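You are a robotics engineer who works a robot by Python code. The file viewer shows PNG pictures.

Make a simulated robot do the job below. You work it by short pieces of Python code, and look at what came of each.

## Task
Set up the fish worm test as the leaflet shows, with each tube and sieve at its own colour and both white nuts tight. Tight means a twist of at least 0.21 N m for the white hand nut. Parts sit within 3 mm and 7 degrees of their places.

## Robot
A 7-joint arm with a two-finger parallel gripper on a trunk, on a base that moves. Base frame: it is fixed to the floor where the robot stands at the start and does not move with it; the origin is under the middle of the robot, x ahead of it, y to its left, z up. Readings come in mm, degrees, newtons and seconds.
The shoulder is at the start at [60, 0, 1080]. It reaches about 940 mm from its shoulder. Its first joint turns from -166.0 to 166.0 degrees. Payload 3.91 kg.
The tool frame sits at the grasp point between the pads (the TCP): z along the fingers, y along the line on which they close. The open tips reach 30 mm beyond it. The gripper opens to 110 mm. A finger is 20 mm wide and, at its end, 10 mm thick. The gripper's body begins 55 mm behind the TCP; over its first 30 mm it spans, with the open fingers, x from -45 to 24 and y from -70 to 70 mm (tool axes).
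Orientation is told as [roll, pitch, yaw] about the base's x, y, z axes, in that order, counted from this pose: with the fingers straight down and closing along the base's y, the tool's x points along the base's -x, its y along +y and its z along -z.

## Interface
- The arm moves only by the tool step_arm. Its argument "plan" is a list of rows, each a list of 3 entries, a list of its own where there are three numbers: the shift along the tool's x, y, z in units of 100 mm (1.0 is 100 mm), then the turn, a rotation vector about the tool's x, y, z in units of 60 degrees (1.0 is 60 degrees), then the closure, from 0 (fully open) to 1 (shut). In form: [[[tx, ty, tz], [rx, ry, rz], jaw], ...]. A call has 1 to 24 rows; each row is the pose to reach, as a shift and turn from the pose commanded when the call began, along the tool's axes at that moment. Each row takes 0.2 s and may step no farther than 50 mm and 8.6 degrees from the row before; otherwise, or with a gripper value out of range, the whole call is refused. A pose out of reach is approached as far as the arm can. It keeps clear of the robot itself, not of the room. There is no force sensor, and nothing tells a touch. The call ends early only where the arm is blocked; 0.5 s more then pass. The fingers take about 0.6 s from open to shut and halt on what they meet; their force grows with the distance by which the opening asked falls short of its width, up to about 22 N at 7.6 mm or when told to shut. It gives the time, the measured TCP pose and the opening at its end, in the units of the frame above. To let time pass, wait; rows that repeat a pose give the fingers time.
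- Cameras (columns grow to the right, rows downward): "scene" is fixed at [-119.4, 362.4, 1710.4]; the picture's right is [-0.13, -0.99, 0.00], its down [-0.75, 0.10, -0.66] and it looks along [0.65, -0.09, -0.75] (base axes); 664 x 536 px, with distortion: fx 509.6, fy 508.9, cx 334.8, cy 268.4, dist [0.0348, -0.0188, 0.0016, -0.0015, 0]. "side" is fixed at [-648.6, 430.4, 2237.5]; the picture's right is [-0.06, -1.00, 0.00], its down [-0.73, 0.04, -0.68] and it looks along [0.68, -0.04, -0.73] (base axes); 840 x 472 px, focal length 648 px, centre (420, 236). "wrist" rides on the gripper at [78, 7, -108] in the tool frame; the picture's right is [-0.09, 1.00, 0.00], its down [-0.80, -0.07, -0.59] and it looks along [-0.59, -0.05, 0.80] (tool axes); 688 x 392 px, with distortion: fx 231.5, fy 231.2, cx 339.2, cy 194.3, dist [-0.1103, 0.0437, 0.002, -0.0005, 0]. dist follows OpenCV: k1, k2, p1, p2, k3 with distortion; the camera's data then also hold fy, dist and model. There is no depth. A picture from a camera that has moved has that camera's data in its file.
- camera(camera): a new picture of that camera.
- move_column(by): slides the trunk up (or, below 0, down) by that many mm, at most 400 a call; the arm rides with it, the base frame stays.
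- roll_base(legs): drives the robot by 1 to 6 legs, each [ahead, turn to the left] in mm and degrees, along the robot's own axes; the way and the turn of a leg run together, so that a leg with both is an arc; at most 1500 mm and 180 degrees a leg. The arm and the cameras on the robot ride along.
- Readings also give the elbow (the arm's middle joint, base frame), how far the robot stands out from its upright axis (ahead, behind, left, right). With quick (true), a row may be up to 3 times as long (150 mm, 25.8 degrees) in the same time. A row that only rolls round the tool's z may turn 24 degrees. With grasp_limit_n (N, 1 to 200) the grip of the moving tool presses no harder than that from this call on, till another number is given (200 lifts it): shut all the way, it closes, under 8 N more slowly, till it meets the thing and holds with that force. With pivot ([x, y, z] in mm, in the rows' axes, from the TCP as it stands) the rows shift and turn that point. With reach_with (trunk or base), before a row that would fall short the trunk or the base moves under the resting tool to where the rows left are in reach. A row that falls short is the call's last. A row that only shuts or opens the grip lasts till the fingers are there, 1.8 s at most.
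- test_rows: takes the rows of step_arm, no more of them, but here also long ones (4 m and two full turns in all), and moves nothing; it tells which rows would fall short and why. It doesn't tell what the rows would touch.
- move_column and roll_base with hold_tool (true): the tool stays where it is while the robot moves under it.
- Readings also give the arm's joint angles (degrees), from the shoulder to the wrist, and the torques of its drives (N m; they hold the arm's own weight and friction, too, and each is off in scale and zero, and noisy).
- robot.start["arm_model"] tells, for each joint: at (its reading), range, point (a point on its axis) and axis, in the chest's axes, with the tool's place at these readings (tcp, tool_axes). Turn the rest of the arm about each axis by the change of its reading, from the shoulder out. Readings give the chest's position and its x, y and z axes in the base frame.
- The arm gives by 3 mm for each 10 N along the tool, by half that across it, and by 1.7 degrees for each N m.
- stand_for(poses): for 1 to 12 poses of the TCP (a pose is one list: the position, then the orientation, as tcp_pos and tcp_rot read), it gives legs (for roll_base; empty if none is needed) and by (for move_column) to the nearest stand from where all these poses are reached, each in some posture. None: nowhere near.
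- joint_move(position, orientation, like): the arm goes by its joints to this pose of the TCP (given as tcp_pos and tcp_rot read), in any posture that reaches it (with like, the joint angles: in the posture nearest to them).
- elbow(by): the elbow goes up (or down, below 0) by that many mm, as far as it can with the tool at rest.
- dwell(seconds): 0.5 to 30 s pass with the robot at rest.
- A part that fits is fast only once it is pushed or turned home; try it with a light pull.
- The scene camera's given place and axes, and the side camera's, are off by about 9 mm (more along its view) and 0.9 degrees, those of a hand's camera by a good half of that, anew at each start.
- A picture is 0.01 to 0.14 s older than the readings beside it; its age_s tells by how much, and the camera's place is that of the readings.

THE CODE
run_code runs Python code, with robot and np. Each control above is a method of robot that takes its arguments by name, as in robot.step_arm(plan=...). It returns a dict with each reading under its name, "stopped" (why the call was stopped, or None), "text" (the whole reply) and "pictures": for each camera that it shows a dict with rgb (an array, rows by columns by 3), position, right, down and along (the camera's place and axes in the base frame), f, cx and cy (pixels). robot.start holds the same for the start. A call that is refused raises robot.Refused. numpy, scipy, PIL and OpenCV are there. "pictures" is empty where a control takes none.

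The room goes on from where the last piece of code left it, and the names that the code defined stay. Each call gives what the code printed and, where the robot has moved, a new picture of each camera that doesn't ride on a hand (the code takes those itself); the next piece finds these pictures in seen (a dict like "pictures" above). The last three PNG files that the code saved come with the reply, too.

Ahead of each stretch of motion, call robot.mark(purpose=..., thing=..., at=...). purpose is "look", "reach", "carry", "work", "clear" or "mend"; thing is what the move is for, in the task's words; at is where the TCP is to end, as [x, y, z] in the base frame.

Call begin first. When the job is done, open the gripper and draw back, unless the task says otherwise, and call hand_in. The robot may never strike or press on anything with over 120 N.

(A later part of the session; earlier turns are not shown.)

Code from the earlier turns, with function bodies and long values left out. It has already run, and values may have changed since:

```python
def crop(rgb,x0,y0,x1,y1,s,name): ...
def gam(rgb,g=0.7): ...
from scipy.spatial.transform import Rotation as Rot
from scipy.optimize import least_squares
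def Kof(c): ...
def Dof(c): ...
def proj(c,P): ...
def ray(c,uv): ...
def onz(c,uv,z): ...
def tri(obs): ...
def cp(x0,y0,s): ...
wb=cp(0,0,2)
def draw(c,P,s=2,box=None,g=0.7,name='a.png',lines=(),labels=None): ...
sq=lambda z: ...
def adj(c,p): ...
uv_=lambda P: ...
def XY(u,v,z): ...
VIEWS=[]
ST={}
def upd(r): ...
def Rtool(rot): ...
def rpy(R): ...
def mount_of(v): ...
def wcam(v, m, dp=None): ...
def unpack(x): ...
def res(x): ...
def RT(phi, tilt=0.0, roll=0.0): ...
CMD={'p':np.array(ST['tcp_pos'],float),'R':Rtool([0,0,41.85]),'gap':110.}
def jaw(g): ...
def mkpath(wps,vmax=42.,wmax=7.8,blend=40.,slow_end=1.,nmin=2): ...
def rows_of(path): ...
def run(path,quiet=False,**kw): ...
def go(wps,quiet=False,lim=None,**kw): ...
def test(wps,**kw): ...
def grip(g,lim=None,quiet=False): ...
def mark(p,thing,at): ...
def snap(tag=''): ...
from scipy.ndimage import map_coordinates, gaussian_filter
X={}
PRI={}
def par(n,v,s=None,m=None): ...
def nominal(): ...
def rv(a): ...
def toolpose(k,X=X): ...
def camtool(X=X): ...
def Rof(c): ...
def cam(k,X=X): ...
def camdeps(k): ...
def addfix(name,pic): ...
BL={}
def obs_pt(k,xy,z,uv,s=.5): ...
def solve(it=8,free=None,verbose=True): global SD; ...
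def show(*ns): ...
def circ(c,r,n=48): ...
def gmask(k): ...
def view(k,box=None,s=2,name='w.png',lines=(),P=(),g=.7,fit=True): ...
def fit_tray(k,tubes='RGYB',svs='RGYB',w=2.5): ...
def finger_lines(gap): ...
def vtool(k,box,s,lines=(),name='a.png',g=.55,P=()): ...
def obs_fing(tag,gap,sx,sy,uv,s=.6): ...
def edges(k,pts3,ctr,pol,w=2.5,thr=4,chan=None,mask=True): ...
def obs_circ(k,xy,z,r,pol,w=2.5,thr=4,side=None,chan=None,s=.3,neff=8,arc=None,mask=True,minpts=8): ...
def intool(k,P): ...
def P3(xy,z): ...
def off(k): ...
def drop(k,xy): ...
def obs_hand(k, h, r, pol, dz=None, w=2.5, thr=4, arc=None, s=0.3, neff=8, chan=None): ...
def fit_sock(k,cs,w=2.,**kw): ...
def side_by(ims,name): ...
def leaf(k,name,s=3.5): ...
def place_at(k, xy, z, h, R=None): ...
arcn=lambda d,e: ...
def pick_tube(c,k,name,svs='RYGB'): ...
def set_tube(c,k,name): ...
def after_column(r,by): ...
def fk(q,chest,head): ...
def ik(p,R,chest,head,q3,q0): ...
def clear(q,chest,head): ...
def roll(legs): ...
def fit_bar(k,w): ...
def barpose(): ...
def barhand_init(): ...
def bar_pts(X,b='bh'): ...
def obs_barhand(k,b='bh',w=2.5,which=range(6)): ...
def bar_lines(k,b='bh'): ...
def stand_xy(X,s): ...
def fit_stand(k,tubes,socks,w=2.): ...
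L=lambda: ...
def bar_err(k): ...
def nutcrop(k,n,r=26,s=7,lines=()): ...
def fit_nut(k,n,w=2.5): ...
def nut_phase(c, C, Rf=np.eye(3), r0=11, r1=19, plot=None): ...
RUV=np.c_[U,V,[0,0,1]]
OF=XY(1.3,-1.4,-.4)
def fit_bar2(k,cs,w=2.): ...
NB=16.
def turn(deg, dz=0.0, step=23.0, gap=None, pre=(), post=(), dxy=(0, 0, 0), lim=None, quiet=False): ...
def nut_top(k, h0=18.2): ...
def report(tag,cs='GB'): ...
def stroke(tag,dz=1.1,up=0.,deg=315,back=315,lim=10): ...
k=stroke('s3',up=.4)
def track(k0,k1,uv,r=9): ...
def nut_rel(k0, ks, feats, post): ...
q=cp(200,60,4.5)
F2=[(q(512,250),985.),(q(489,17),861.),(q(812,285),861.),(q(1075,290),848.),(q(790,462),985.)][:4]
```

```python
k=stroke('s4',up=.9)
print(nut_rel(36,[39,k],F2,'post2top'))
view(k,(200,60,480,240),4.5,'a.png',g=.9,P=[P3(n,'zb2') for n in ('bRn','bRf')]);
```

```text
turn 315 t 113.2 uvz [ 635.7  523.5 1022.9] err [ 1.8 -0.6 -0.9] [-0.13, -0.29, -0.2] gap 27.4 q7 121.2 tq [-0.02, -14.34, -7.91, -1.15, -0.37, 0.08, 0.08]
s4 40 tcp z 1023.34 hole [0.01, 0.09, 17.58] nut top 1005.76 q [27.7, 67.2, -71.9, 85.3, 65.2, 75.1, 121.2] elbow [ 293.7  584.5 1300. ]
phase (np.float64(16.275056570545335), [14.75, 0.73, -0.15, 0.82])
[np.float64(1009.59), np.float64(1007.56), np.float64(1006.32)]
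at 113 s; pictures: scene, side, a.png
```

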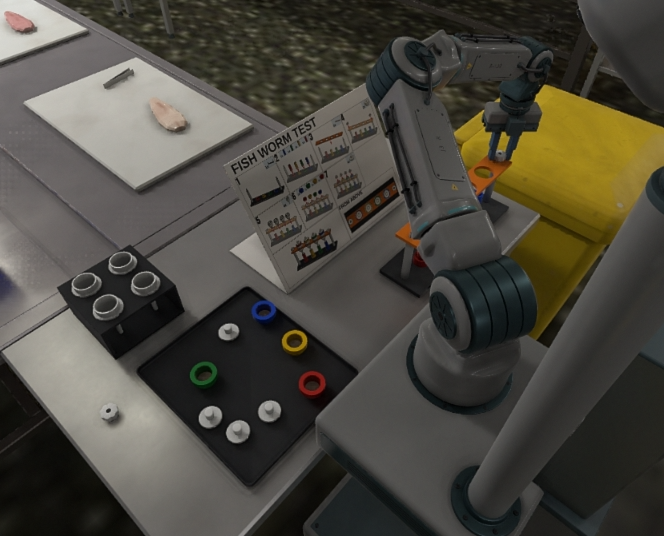

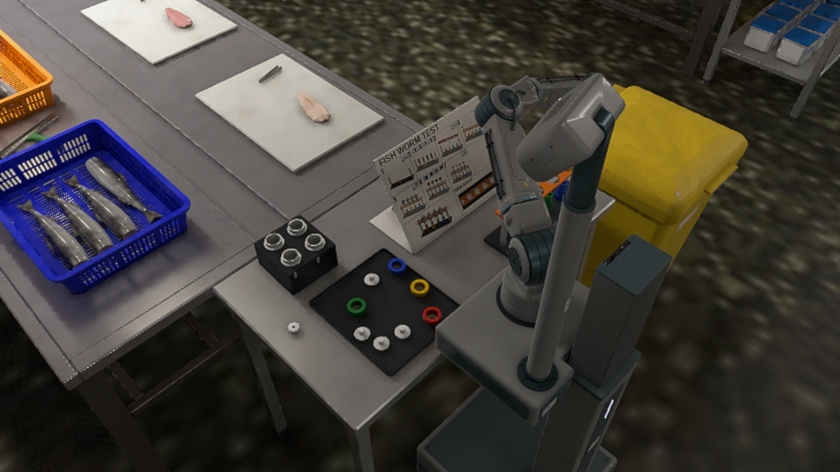

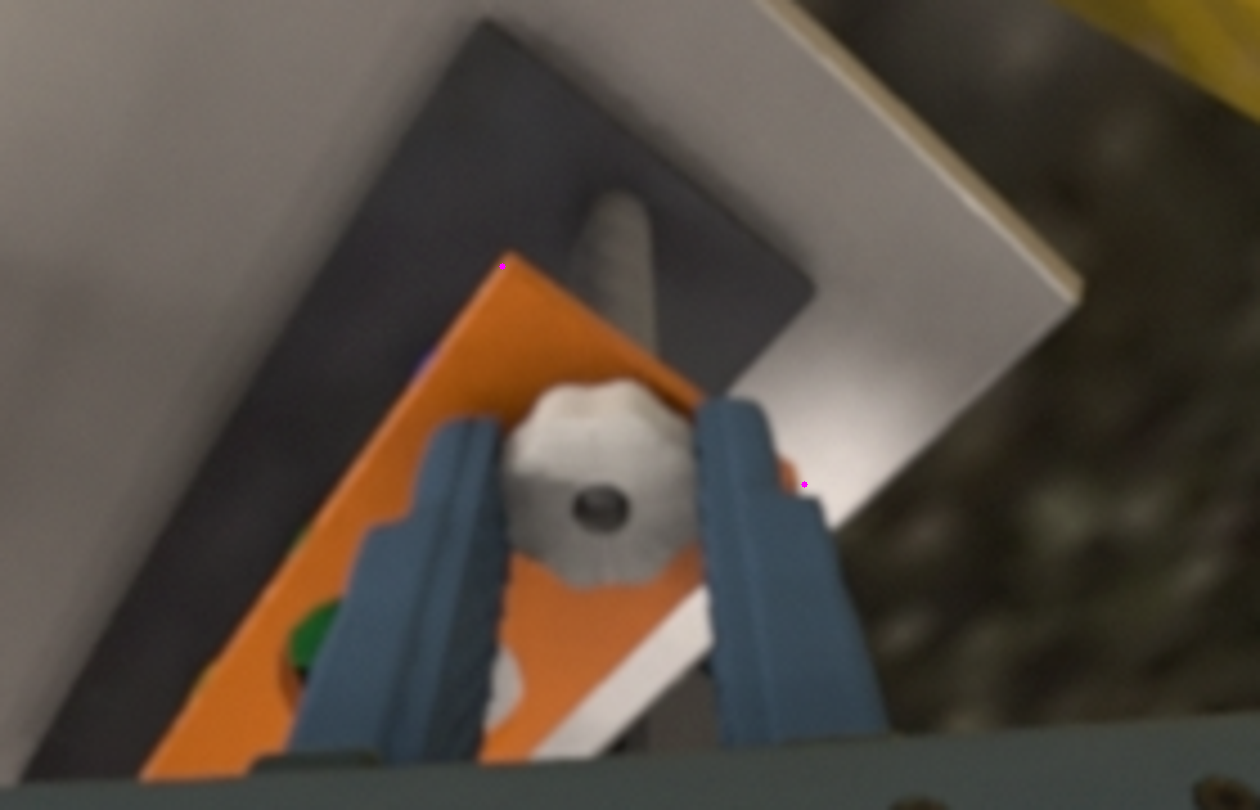

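```python
turn(-315,-.2,gap=37,pre=[37],post=[10],lim=10,quiet=True)
done=0
for d in (105,105,105):
    r=turn(d,.35); done+=d
    if r['joint torques'][6]>.2: break
k=report('s5'); p,R=toolpose(k); print(done,'phase',nut_phase(cam(k),p+R@np.array([0,0,19.5]),R))
if done==315: print(nut_rel(36,[40,k],F2,'post2top'))
view(k,(200,60,480,240),4.5,'a.png',g=.9,P=[P3(n,'zb2') for n in ('bRn','bRf')]);
```

```text
turn 105 t 119.8 uvz [ 635.7  523.3 1023. ] err [ 1.7 -0.8 -0.7] [0.04, -0.31, 0.2] gap 27.4 q7 -71.3 tq [0.76, -14.03, -4.49, -3.07, -0.43, 0.51, 0.13]
turn 105 t 121.6 uvz [ 634.4  523.7 1022.2] err [ 0.4 -0.4 -1.1] [-0.05, -0.31, 0.3] gap 28.8 q7 22.5 tq [1.61, -14.46, -6.79, -2.8, -0.14, -0.26, 0.17]
turn 105 t 123.4 uvz [ 635.8  522.  1023.4] err [ 1.9 -2.1  0.4] [0.11, 0.09, 0.2] gap 29.5 q7 121.4 tq [0.63, -15.1, -7.56, -2.62, 0.22, -0.16, 0.22]
s5 41 tcp z 1023.76 hole [0.06, -0.15, 20.52] nut top 1003.24 q [28.1, 66.5, -71.0, 85.0, 63.9, 74.9, 121.4] elbow [ 296.6  579.4 1305.5]
315 phase (np.float64(40.144307086712814), [14.44, 1.32, -0.43, 0.54])
[np.float64(1009.62), np.float64(1006.34), np.float64(1005.8)]
at 123 s; pictures: scene, side, a.png
```

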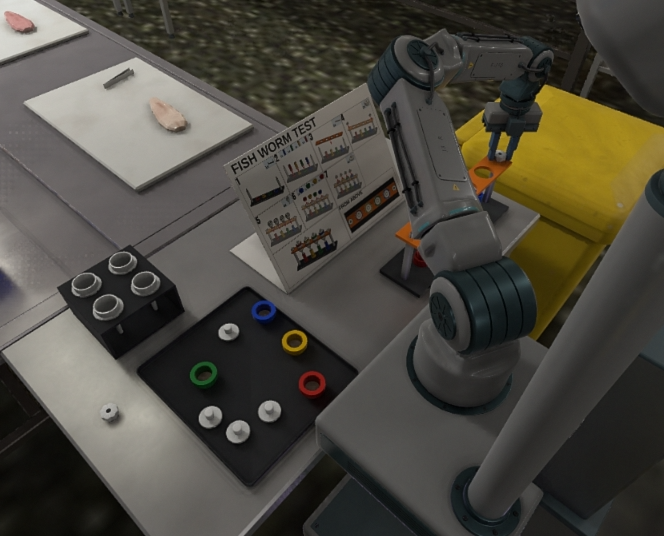

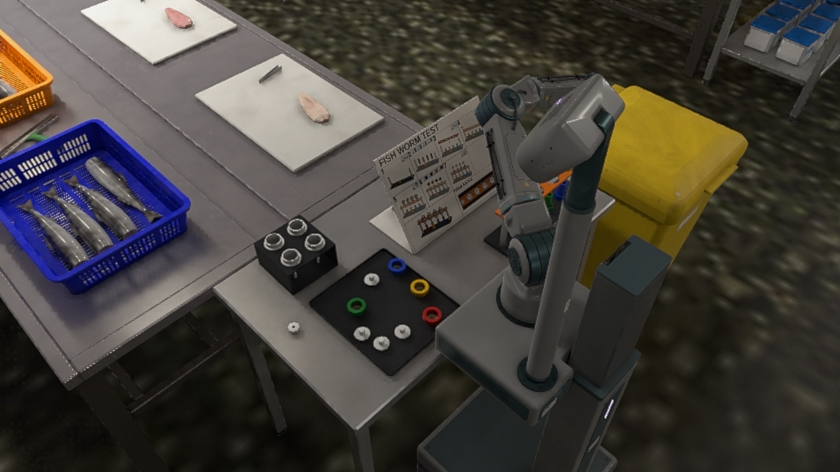

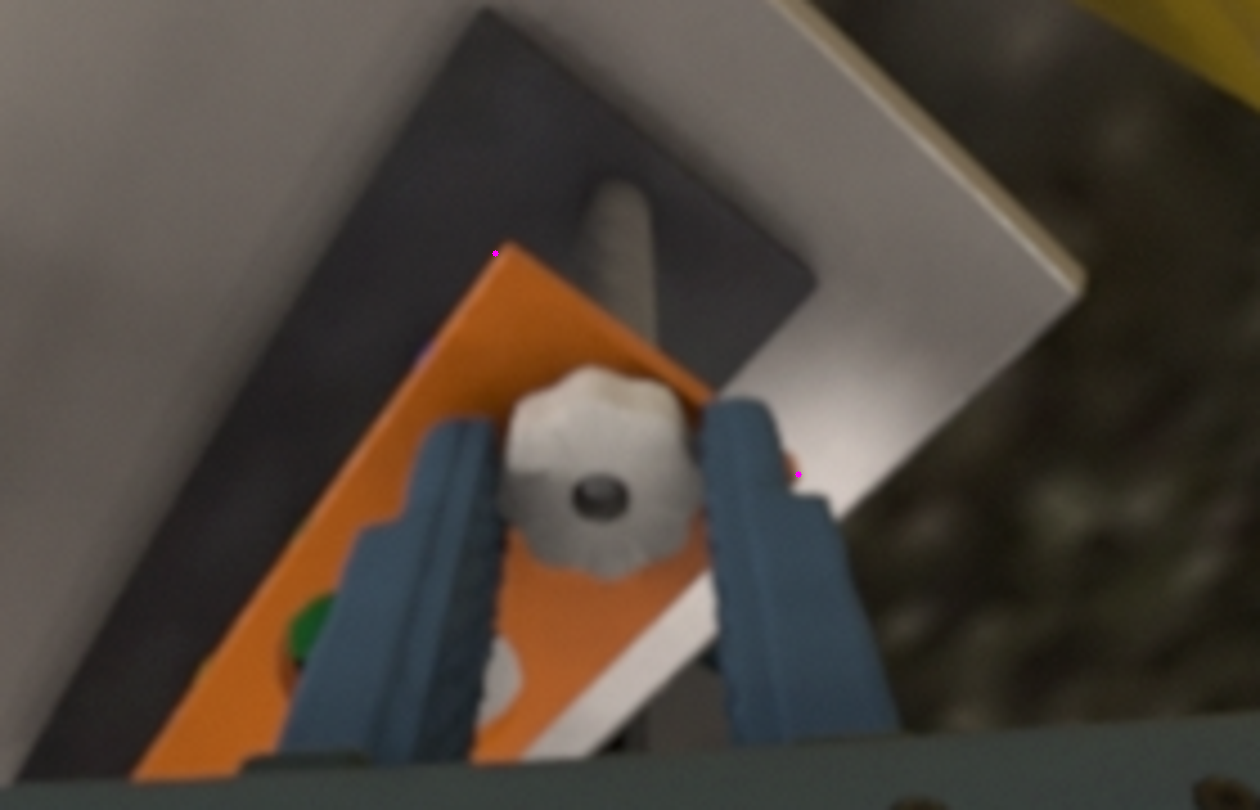

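```python
def nstate(tag):
    k=snap(tag); nominal(); p,R=toolpose(k); h=nut_top(k,19.5)
    ph=nut_phase(cam(k),p+R@(h+[0,0,1.3]),R)[0]; yaw=rpy(R)[2]
    print(tag,k,'phase in tool',round(ph,1),'nut angle cw',round((ph-yaw)%45,1),'hole',np.round(h,1).tolist()); return k
print('before',round((40.1-rpy(toolpose(41)[1])[2])%45,1))
r=turn(22,0,step=8,lim=18,pre=[10])
k=nstate('tight1')
view(k,(200,60,480,240),4.5,'a.png',g=.9,P=[P3(n,'zb2') for n in ('bRn','bRf')]);
```

```text
before 0.2
turn 22 t 124.6 uvz [ 635.5  522.3 1023.3] err [ 1.5 -1.8  0.3] [0.18, 0.13, 0.3] gap 27.3 q7 142.3 tq [1.86, -14.03, -7.87, -1.81, -0.09, -0.44, 0.53]
tight1 42 phase in tool 28.1 nut angle cw 10.2 hole [0.1, -0.3, 20.6]
at 125 s; pictures: scene, side, a.png
```

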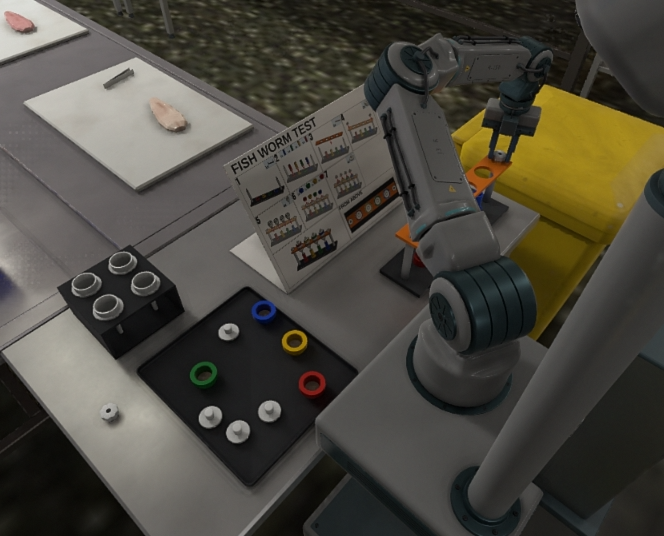

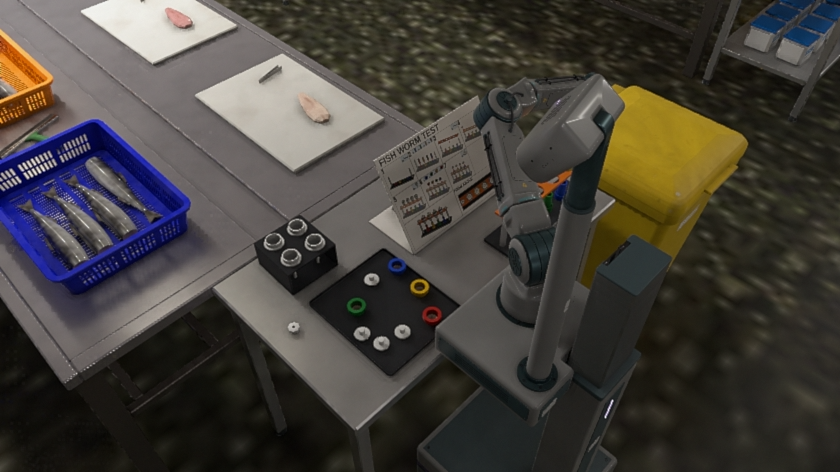

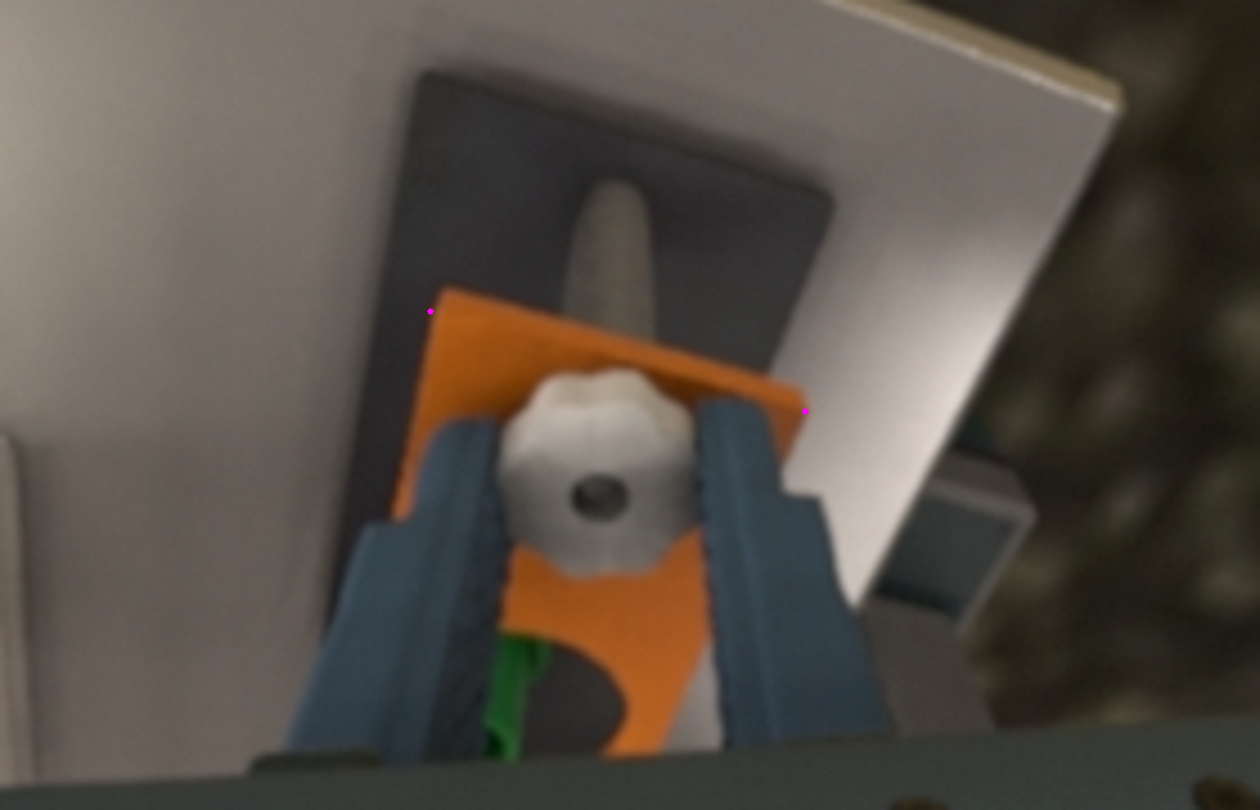

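```python
mark('clear','white nut',CMD['p']+[0,0,60])
run([(CMD['p'],CMD['R'],44.)],grasp_limit_n=200)
n1=P3('nut1',0); p0=CMD['p'].copy()
mark('reach','white nut',n1+[0,0,883])
wps=[(p0+[0,0,55],RT(-245)),(XY(400,560,1095),RT(-180)),(XY(60,640,1085),RT(-95)),(n1+[0,0,1010]-OF,RT(-18.6)),(n1+[0,0,920]-OF,None,46)]
test(wps)
go(wps,blend=45,vmax=46,wmax=8.2)
k=snap('aboveN1'); nominal()
fit_nut(k,'nut1',3); solve(); fit_nut(k,'nut1',1.5); solve()
print(k,intool(k,P3('nut1','znut')),off(k),nut_phase(cam(k),P3('nut1','znut')-[0,0,1.3],RUV))
a=view(k,None,2,'w.png');
```

```text
rows 1 t 125.3 uvz [ 636.2  522.2 1023.6] err [ 2.2 -1.9  0.6] [0.0, 0.22, -0.4] gap 44.2 q [27.5, 68.5, -73.7, 85.0, 66.4, 76.9, 142.8] tq [-0.33, -15.18, -7.87, -2.14, -0.01, 0.07, 0.09] chestz 1163.1
would fall short: row 18 (row 18: joint 6, 7 at its end (1 is at the shoulder); short by 47.0 mm and 203.0 degrees; another posture of the arm reaches the last pose; with reach_with the robot looks for a place from which the rows are in reach)
rows 24 t 130.7 uvz [-117.3  677.4 1048.2] err [ 1.5 -0.8 -0.4] [-0.41, 0.01, 0.05] gap 44.2 q [-75.2, 39.9, -60.9, 114.9, 44.3, 52.9, 48.3] tq [0.1, -10.39, -4.64, -3.02, 0.12, -0.01, -0.03] chestz 1163.5
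rows 7 t 132.7 uvz [-304.9  717.1  919. ] err [ 1.8 -1.4 -1.4] [-0.11, -0.26, -0.0] gap 45.7 q [-67.6, 61.4, -40.0, 84.1, 45.8, 51.5, 32.0] tq [0.43, -16.26, -5.3, -2.79, 0.06, 0.0, 0.03] chestz 1163.1
cost 546.8 step 0.009 mount [-1.52, 3.01, 0.1, 0.09, 0.02, -0.39] [0.21, 0.12, 0.61, 0.03, 0.04, 0.04]
cost 546.7 step 0.005 mount [-1.52, 3.01, 0.1, 0.09, 0.02, -0.39] [0.21, 0.12, 0.61, 0.03, 0.04, 0.04]
43 [-0.8 -0.5 53.5] [-1.3 -1.8 -2. ] (np.float64(3.4800705253989843), [14.37, 0.12, 0.26, 0.71])
at 133 s; pictures: scene, side, w.png
```

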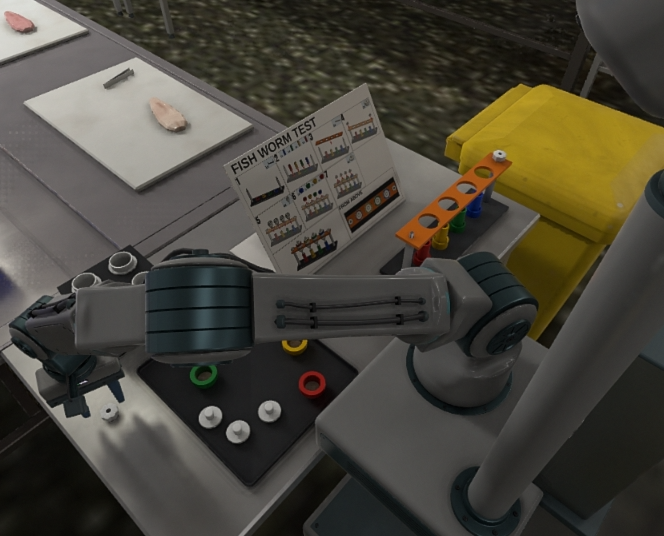

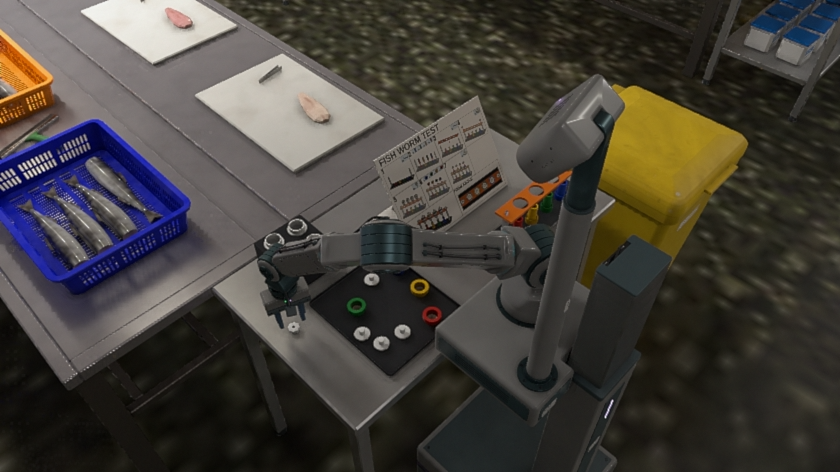

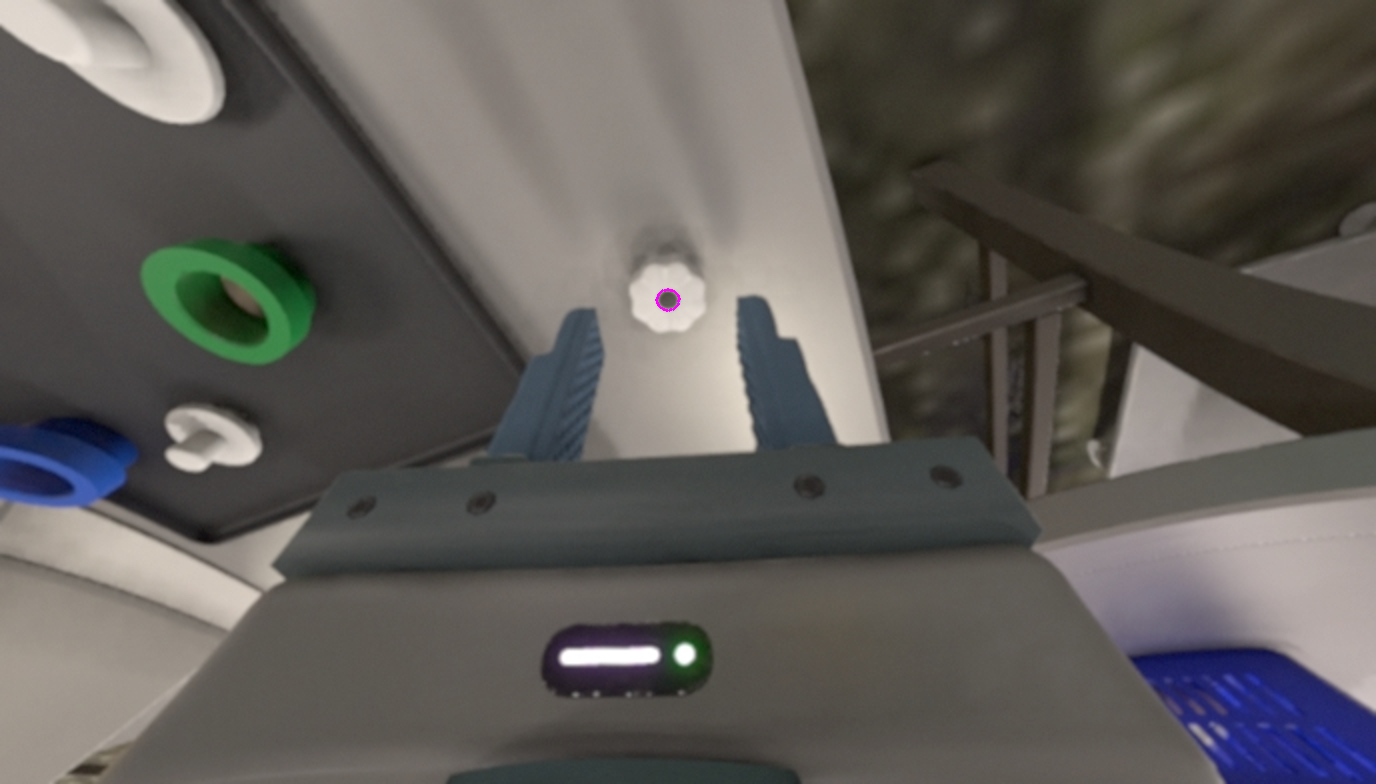

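```python
def rows_of(path):
    out=[]; prev=np.zeros(3)
    for p,R,g in path:
        r=Rot.from_matrix(CMD['R'].T@R).as_rotvec(degrees=True); a=np.linalg.norm(r)
        if a>1e-6:
            alt=r*(a-360)/a
            if np.linalg.norm(alt-prev)<np.linalg.norm(r-prev): r=alt
        prev=r; out.append([(CMD['R'].T@(p-CMD['p'])/100).tolist(),(r/60).tolist(),jaw(g)])
    return out
def test(wps,**kw):
    path=mkpath(wps,**kw)
    if len(path)>24: path=[path[i] for i in np.linspace(0,len(path)-1,24).round().astype(int)]
    r=robot.test_rows(plan=rows_of(path))
    if 'every row is in reach' not in r['text']: print(r['text']); raise RuntimeError('not in reach')
tg=CMD['p']+CMD['R']@np.array([-.8,-.5,35.0])
go([(tg,None,42)],vmax=20,quiet=True)
grip(18)
k=snap('gripN1'); nominal()
par('hN1',[0,0,18.5],[50,.2,50]); BL['hN1z']=(['hN1','znut','v%d'%k],lambda X,k=k:(toolpose(k,X)[0][2]-X['hN1'][2]-X['znut'])/.2)
for w in (3,1.5): obs_hand(k,'hN1','rnh',1,w=w); solve(free=['hN1','v%d'%k],verbose=False)
show('hN1')
pp=P3('post1top',0)
mark('carry','white nut',pp+[0,0,1030])
p0=CMD['p'].copy()
wps=[(np.r_[p0[:2],990],RT(-10)),(XY(30,640,1075),RT(50)),(pp+[0,0,1090]-OF,RT(100)),(pp+[0,0,1072]-OF,None)]
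test(wps)
go(wps,blend=55)
k=snap('overP1'); nominal()
for w in (3,1.5): fit_bar2(k,'RYGB',w); solve()
print(k,intool(k,P3('post1top','zpost')),off(k))
view(k,None,2,'w.png',lines=L()); view(k,(290,80,390,200),8,'a.png',g=1.,lines=[circ(P3('post1top','zpost'),3),circ(P3('post1top','zb2'),4)]);
```

```text
rows 1 t 134.3 uvz [-305.8  716.6  883.8] err [ 0.2 -2.5 -1.6] [-0.01, -0.22, -0.0] gap 27.0 q [-66.7, 64.8, -38.7, 83.2, 48.0, 49.2, 30.9] tq [0.31, -15.89, -5.2, -2.85, 0.04, 0.05, 0.0] chestz 1164.1
  hN1 [-0.14, 0.03, 18.69] sd [0.32, 0.1, 0.51]
rows 19 t 138.7 uvz [ 296.7  521.3 1070.9] err [ 2.5 -1.3 -1.5] [-0.19, -0.24, -0.1] gap 27.0 q [-13.2, 9.2, -56.5, 139.4, 12.9, 35.9, -153.1] tq [-0.11, -5.01, -1.64, -3.58, -0.08, 0.06, 0.1] chestz 1165.0
cost 561.1 step 0.02 mount [-1.55, 3.04, 0.09, 0.09, 0.04, -0.38] [0.2, 0.11, 0.61, 0.03, 0.04, 0.04]
cost 560.4 step 0.014 mount [-1.55, 3.04, 0.09, 0.09, 0.04, -0.38] [0.2, 0.11, 0.61, 0.03, 0.04, 0.04]
45 [-1.5 -1.2 73.2] [ 0.  -3.5 -0.6]
code4:16: RuntimeWarning: invalid value encountered in cast
  cv2.polylines(im,[np.round(uv*16).astype(np.int32)],False,(0,255,255),1,cv2.LINE_AA,4)
at 139 s; pictures: scene, side, w.png, a.png
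```

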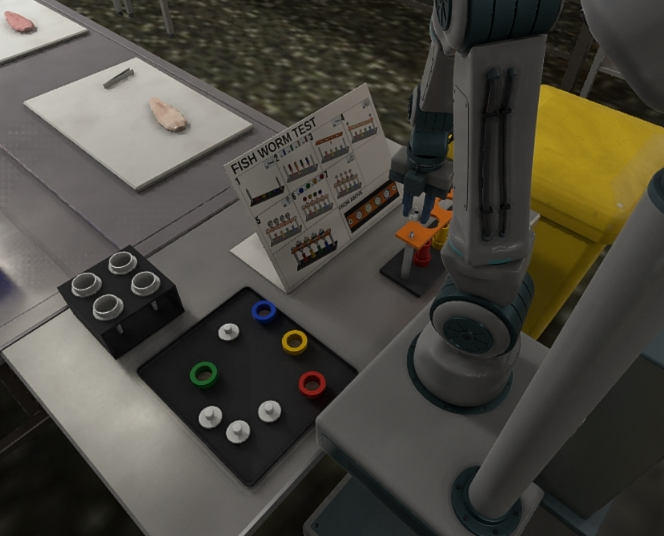

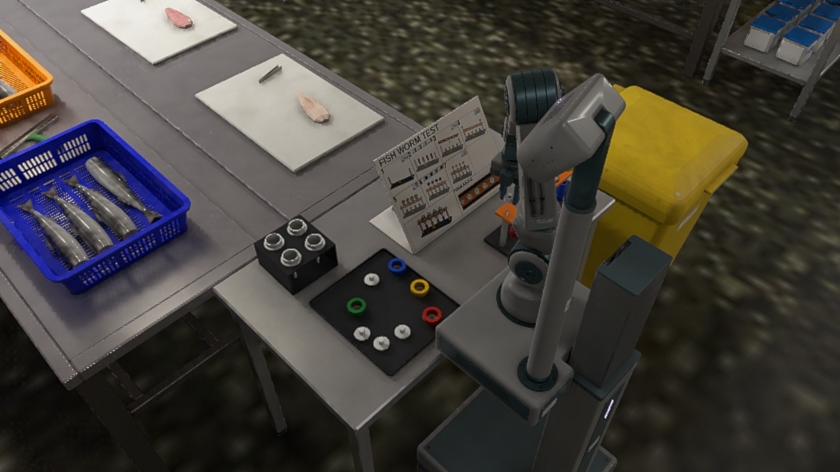

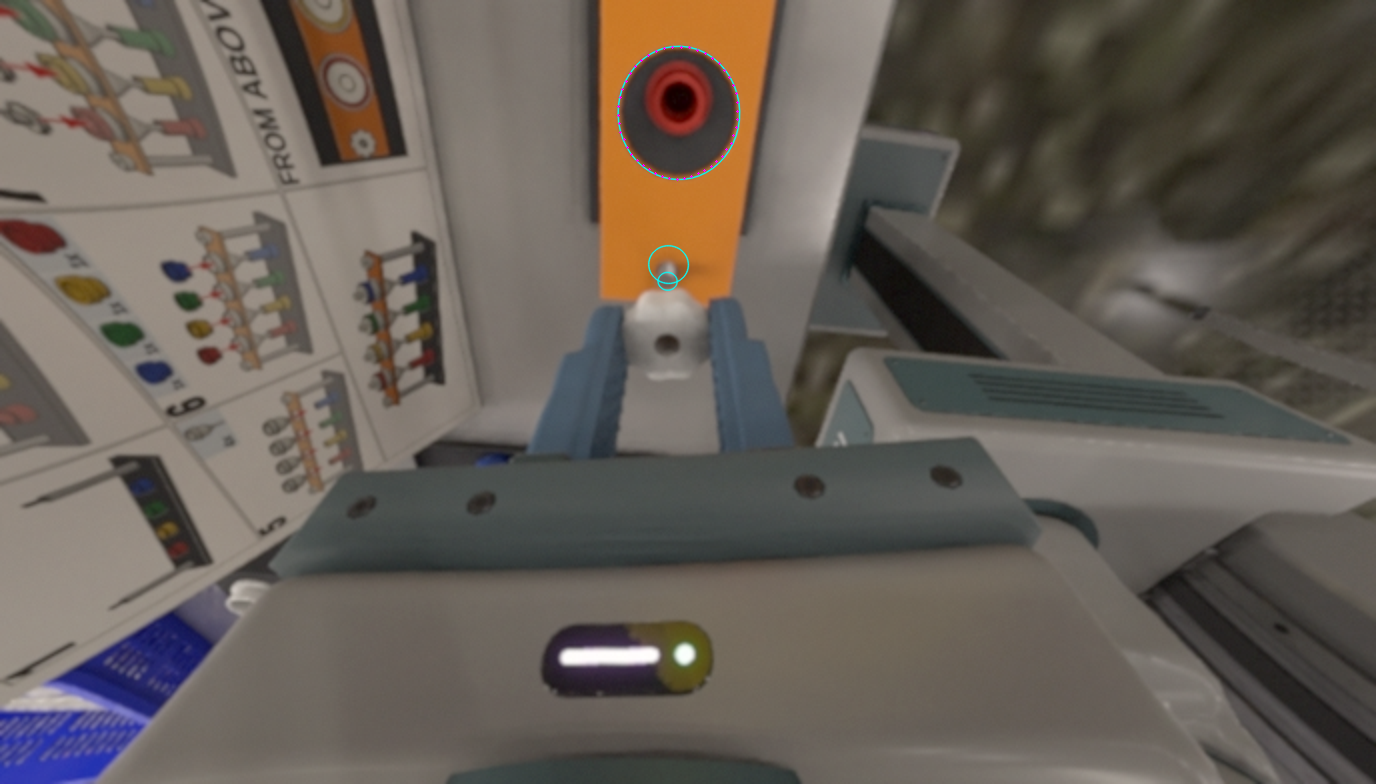

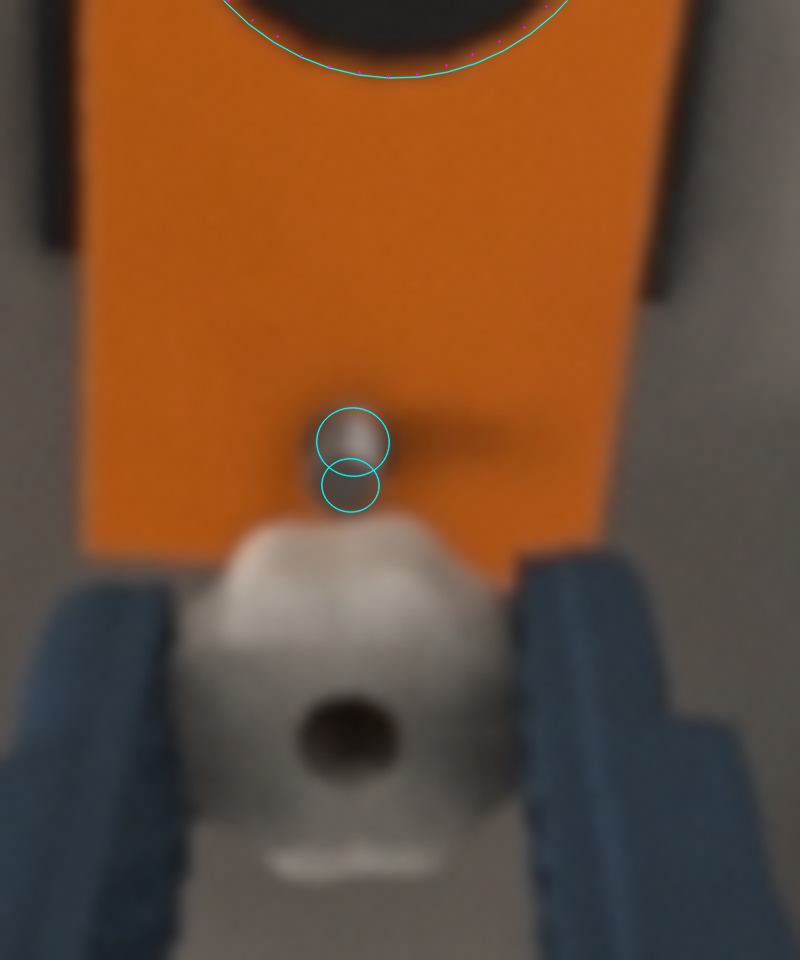

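```python
obs_pt(45,'post1top','zpost',cp(290,80,8)(346,484),.35); solve(); e=intool(45,P3('post1top','zpost')); print(e)
tg=CMD['p']+toolpose(45)[1]@(e-X['hN1']-[0,0,NB+3.])
go([(tg,None)],vmax=16)
k=snap('hoverP1'); nominal()
for w in (3,1.5): fit_bar2(k,'R',w); solve(verbose=False)
e=intool(k,P3('post1top','zpost')); print(k,e,off(k))
assert np.hypot(*e[:2])<2.5
tg=CMD['p']+toolpose(k)[1]@(e-X['hN1']-[0,0,NB-7.])
mark('work','white nut',tg)
go([(tg+[0,0,8],None),(tg,None)],vmax=3,blend=1)
k=snap('onP1'); nominal()
for w in (3,1.5): fit_bar2(k,'R',w); solve(verbose=False)
print(k,intool(k,P3('post1top','zpost')),off(k),nut_top(k,18.7),toolpose(k)[0][2])
view(k,(200,20,480,240),4.5,'a.png',g=.9,P=[P3(n,'zb2') for n in ('bLn','bLf')]);
```

```text
cost 559.8 step 0.008 mount [-1.55, 3.04, 0.11, 0.09, 0.03, -0.38] [0.2, 0.11, 0.6, 0.03, 0.04, 0.04]
[-1.5 -1.4 73.3]
rows 4 t 140.0 uvz [ 293.8  522.9 1036.6] err [ 0.9 -0.9 -0.2] [-0.12, -0.16, -0.1] gap 27.0 q [-3.9, 14.8, -47.1, 141.2, 21.6, 30.2, -160.8] tq [0.58, -5.75, -1.66, -2.86, 0.08, -0.05, -0.01] chestz 1165.1
46 [ 0.7  1.3 38.8] [ 0.  -2.   0.6]
rows 5 t 141.5 uvz [ 295.2  521.6 1029.4] err [ 1.2 -1.1  3.7] [-0.05, -0.22, -0.1] gap 27.0 q [4.6, 14.9, -38.3, 141.5, 19.6, 28.0, -159.1] tq [-0.53, -4.59, -2.16, -1.58, -0.01, 0.12, -0.06] chestz 1164.8
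47 [-0.   0.4 30.8] [ 0.  -1.8  3.7] [-0.   0.1 18.7] 1029.39141028474
at 141 s; pictures: scene, side, a.png
```

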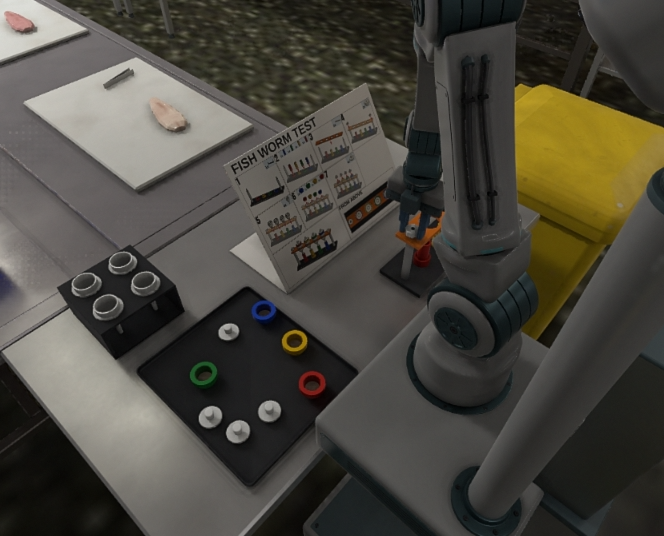

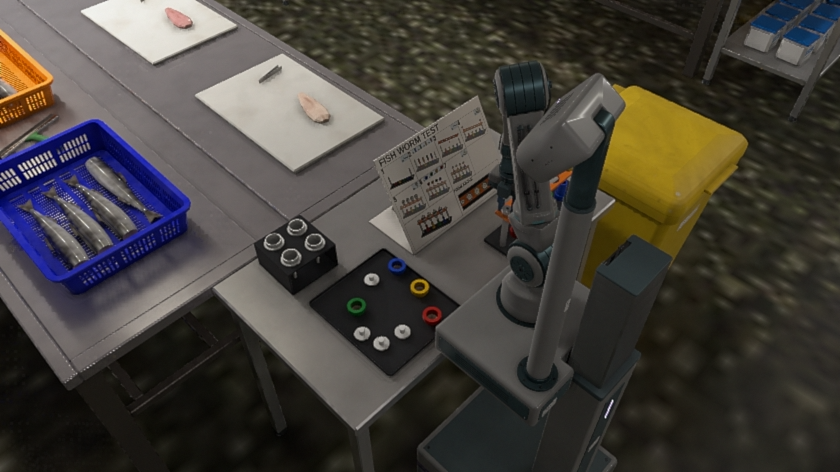

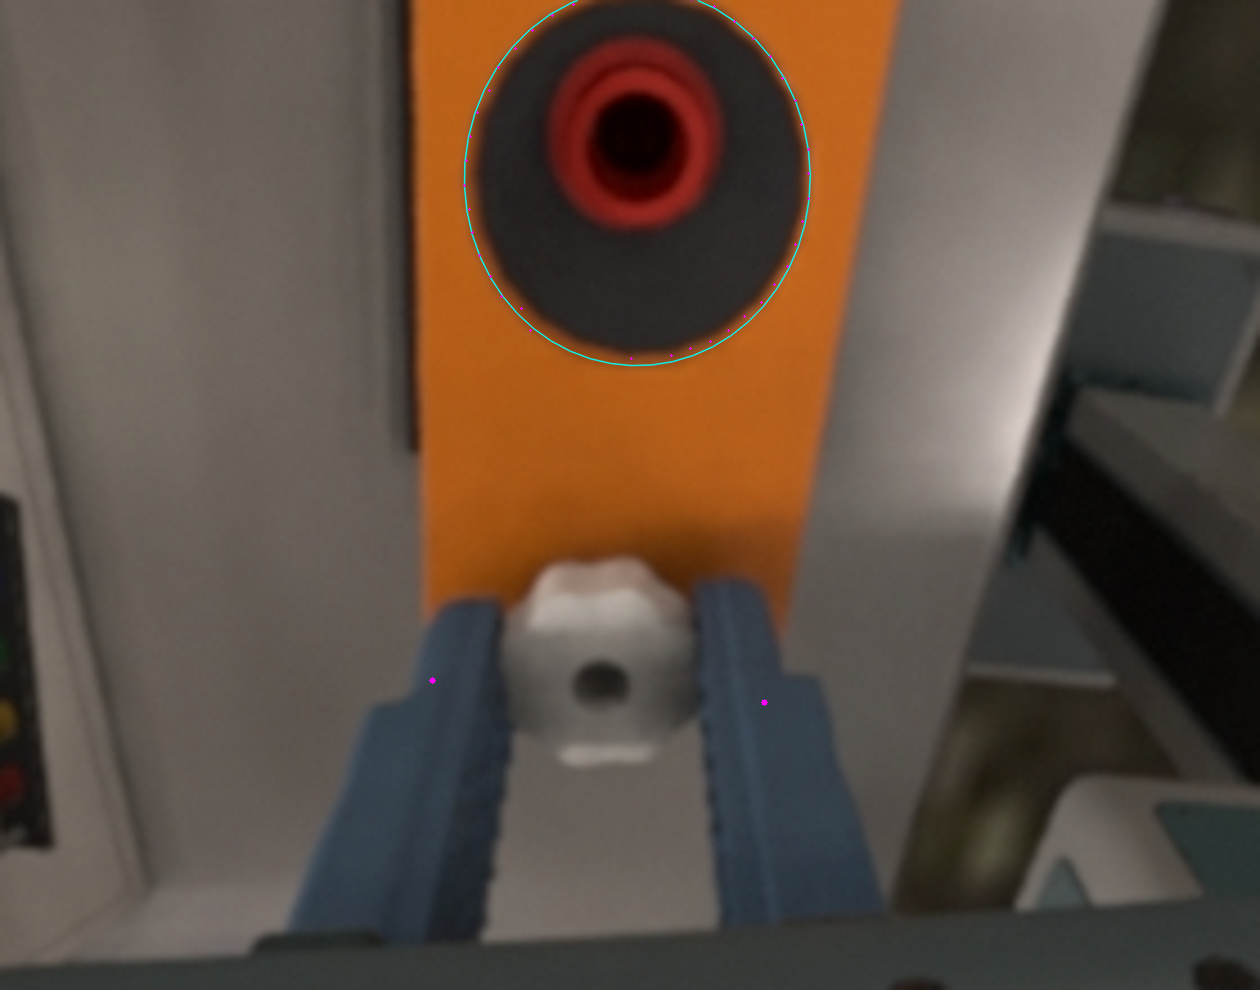

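```python
print(robot.test_rows(plan=[[[0,0,0],[0,0,a/60],jaw(18)] for a in np.linspace(21,315,15)])['text'])
turn(315,-.5)
k=report('p1s1'); K1=k
view(k,(150,0,530,240),3.5,'a.png',g=.9,P=[P3(n,'zb2') for n in ('bLn','bLf')],lines=[circ(P3('barR','zb2'),23)]);
```

```text
every row is in reach
turn 315 t 144.8 uvz [ 295.6  521.2 1027.5] err [ 1.6 -1.5  1.3] [0.04, -0.3, 0.2] gap 27.0 q7 105.1 tq [0.49, -8.33, -5.25, -1.38, 0.01, -0.08, 0.14]
p1s1 48 tcp z 1026.94 hole [-0.02, 0.05, 18.89] nut top 1008.05 q [-28.6, 62.7, -91.7, 141.5, 71.1, 70.0, 105.1] elbow [ -32.2  600.  1340.6]
at 145 s; pictures: scene, side, a.png
```

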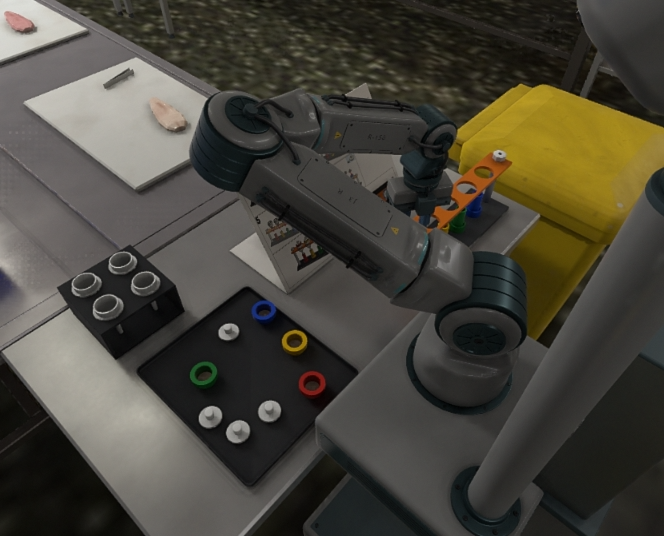

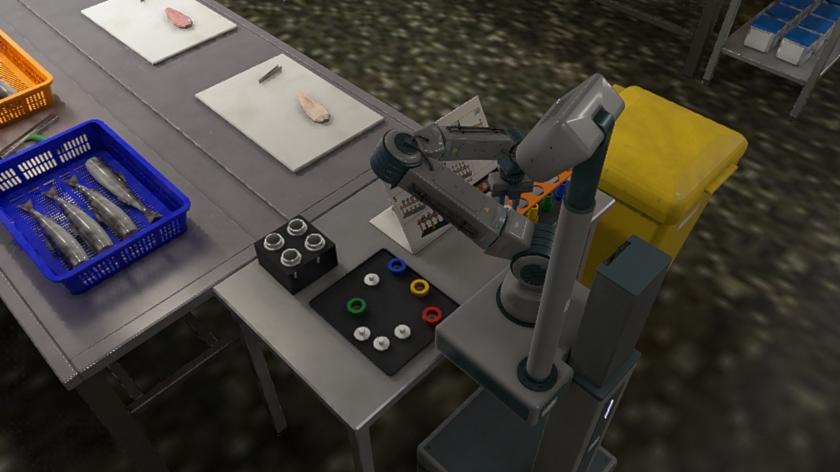

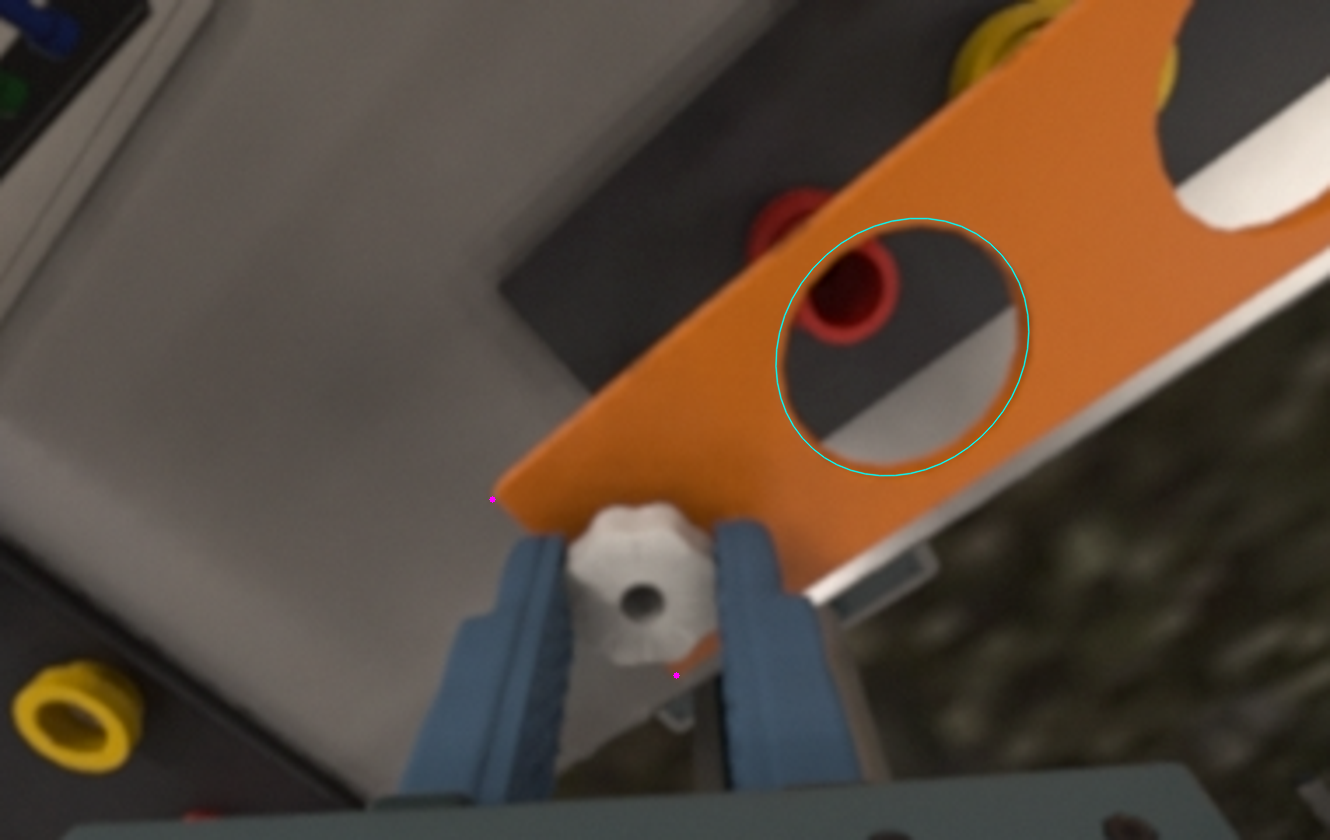

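```python
turn(45,0)
k=report('p1s1b'); K1=k
q=cp(150,0,3.5)
ks=[]
for i in range(2):
    k=stroke('p1s%d'%(i+2),dz=1.25,up=(1.0 if i==0 else .2),deg=360,back=360); ks.append(k)
    if ST['joint torques'][6]>.25 or ST['finger_gap']>28.2: break
for kk in [K1]+ks:
    for w in (3,1.5): fit_bar2(kk,'R',w); solve(free=['v%d'%kk],verbose=False)
    c=cam(kk); hp=proj(camtool(),nut_top(kk))[0]; print(kk,least_squares(lambda z:proj(c,np.r_[X['post1top'],z])[0]-hp,[1007.]).x)
view(k,(150,0,530,240),3.5,'a.png',g=.9,P=[P3(n,'zb2') for n in ('bLn','bLf')],lines=[circ(P3('barR','zb2'),23)]);
```

```text
turn 45 t 145.8 uvz [ 295.5  521.4 1027.3] err [ 1.5 -1.3  1.1] [0.02, -0.14, 0.1] gap 27.0 q7 148.1 tq [0.41, -9.14, -5.65, -1.01, -0.09, -0.11, 0.04]
p1s1b 49 tcp z 1027.36 hole [-0.02, 0.03, 18.89] nut top 1008.47 q [-28.4, 69.2, -94.6, 141.5, 73.4, 76.5, 148.1] elbow [ -37.5  613.3 1301.4]
turn 360 t 155.1 uvz [ 296.   521.1 1026.4] err [ 2.  -1.6  0.5] [0.22, -0.05, -0.1] gap 27.2 q7 148.4 tq [0.1, -9.51, -6.08, -1.64, -0.03, 0.22, 0.12]
p1s2 50 tcp z 1026.02 hole [-0.0, 0.06, 18.53] nut top 1007.48 q [-28.2, 68.9, -94.4, 141.4, 73.3, 76.5, 148.4] elbow [ -33.3  611.9 1302.1]
phase (np.float64(22.15755317022585), [14.28, -0.01, -0.1, 0.64])
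turn 360 t 164.2 uvz [ 294.5  521.6 1024.9] err [ 0.5 -1.1  0. ] [0.09, -0.2, -0.1] gap 27.2 q7 148.0 tq [-0.35, -8.95, -6.39, -1.43, -0.01, 0.03, 0.06]
p1s3 51 tcp z 1024.89 hole [-0.03, 0.13, 18.84] nut top 1006.04 q [-28.2, 69.9, -94.4, 141.6, 74.1, 77.0, 148.0] elbow [ -38.2  616.4 1301.1]
phase (np.float64(23.053933705584058), [14.36, 0.19, 0.12, 0.6])
49 [1008.6]
50 [1007.4]
51 [1006.9]
at 164 s; pictures: scene, side, a.png
```

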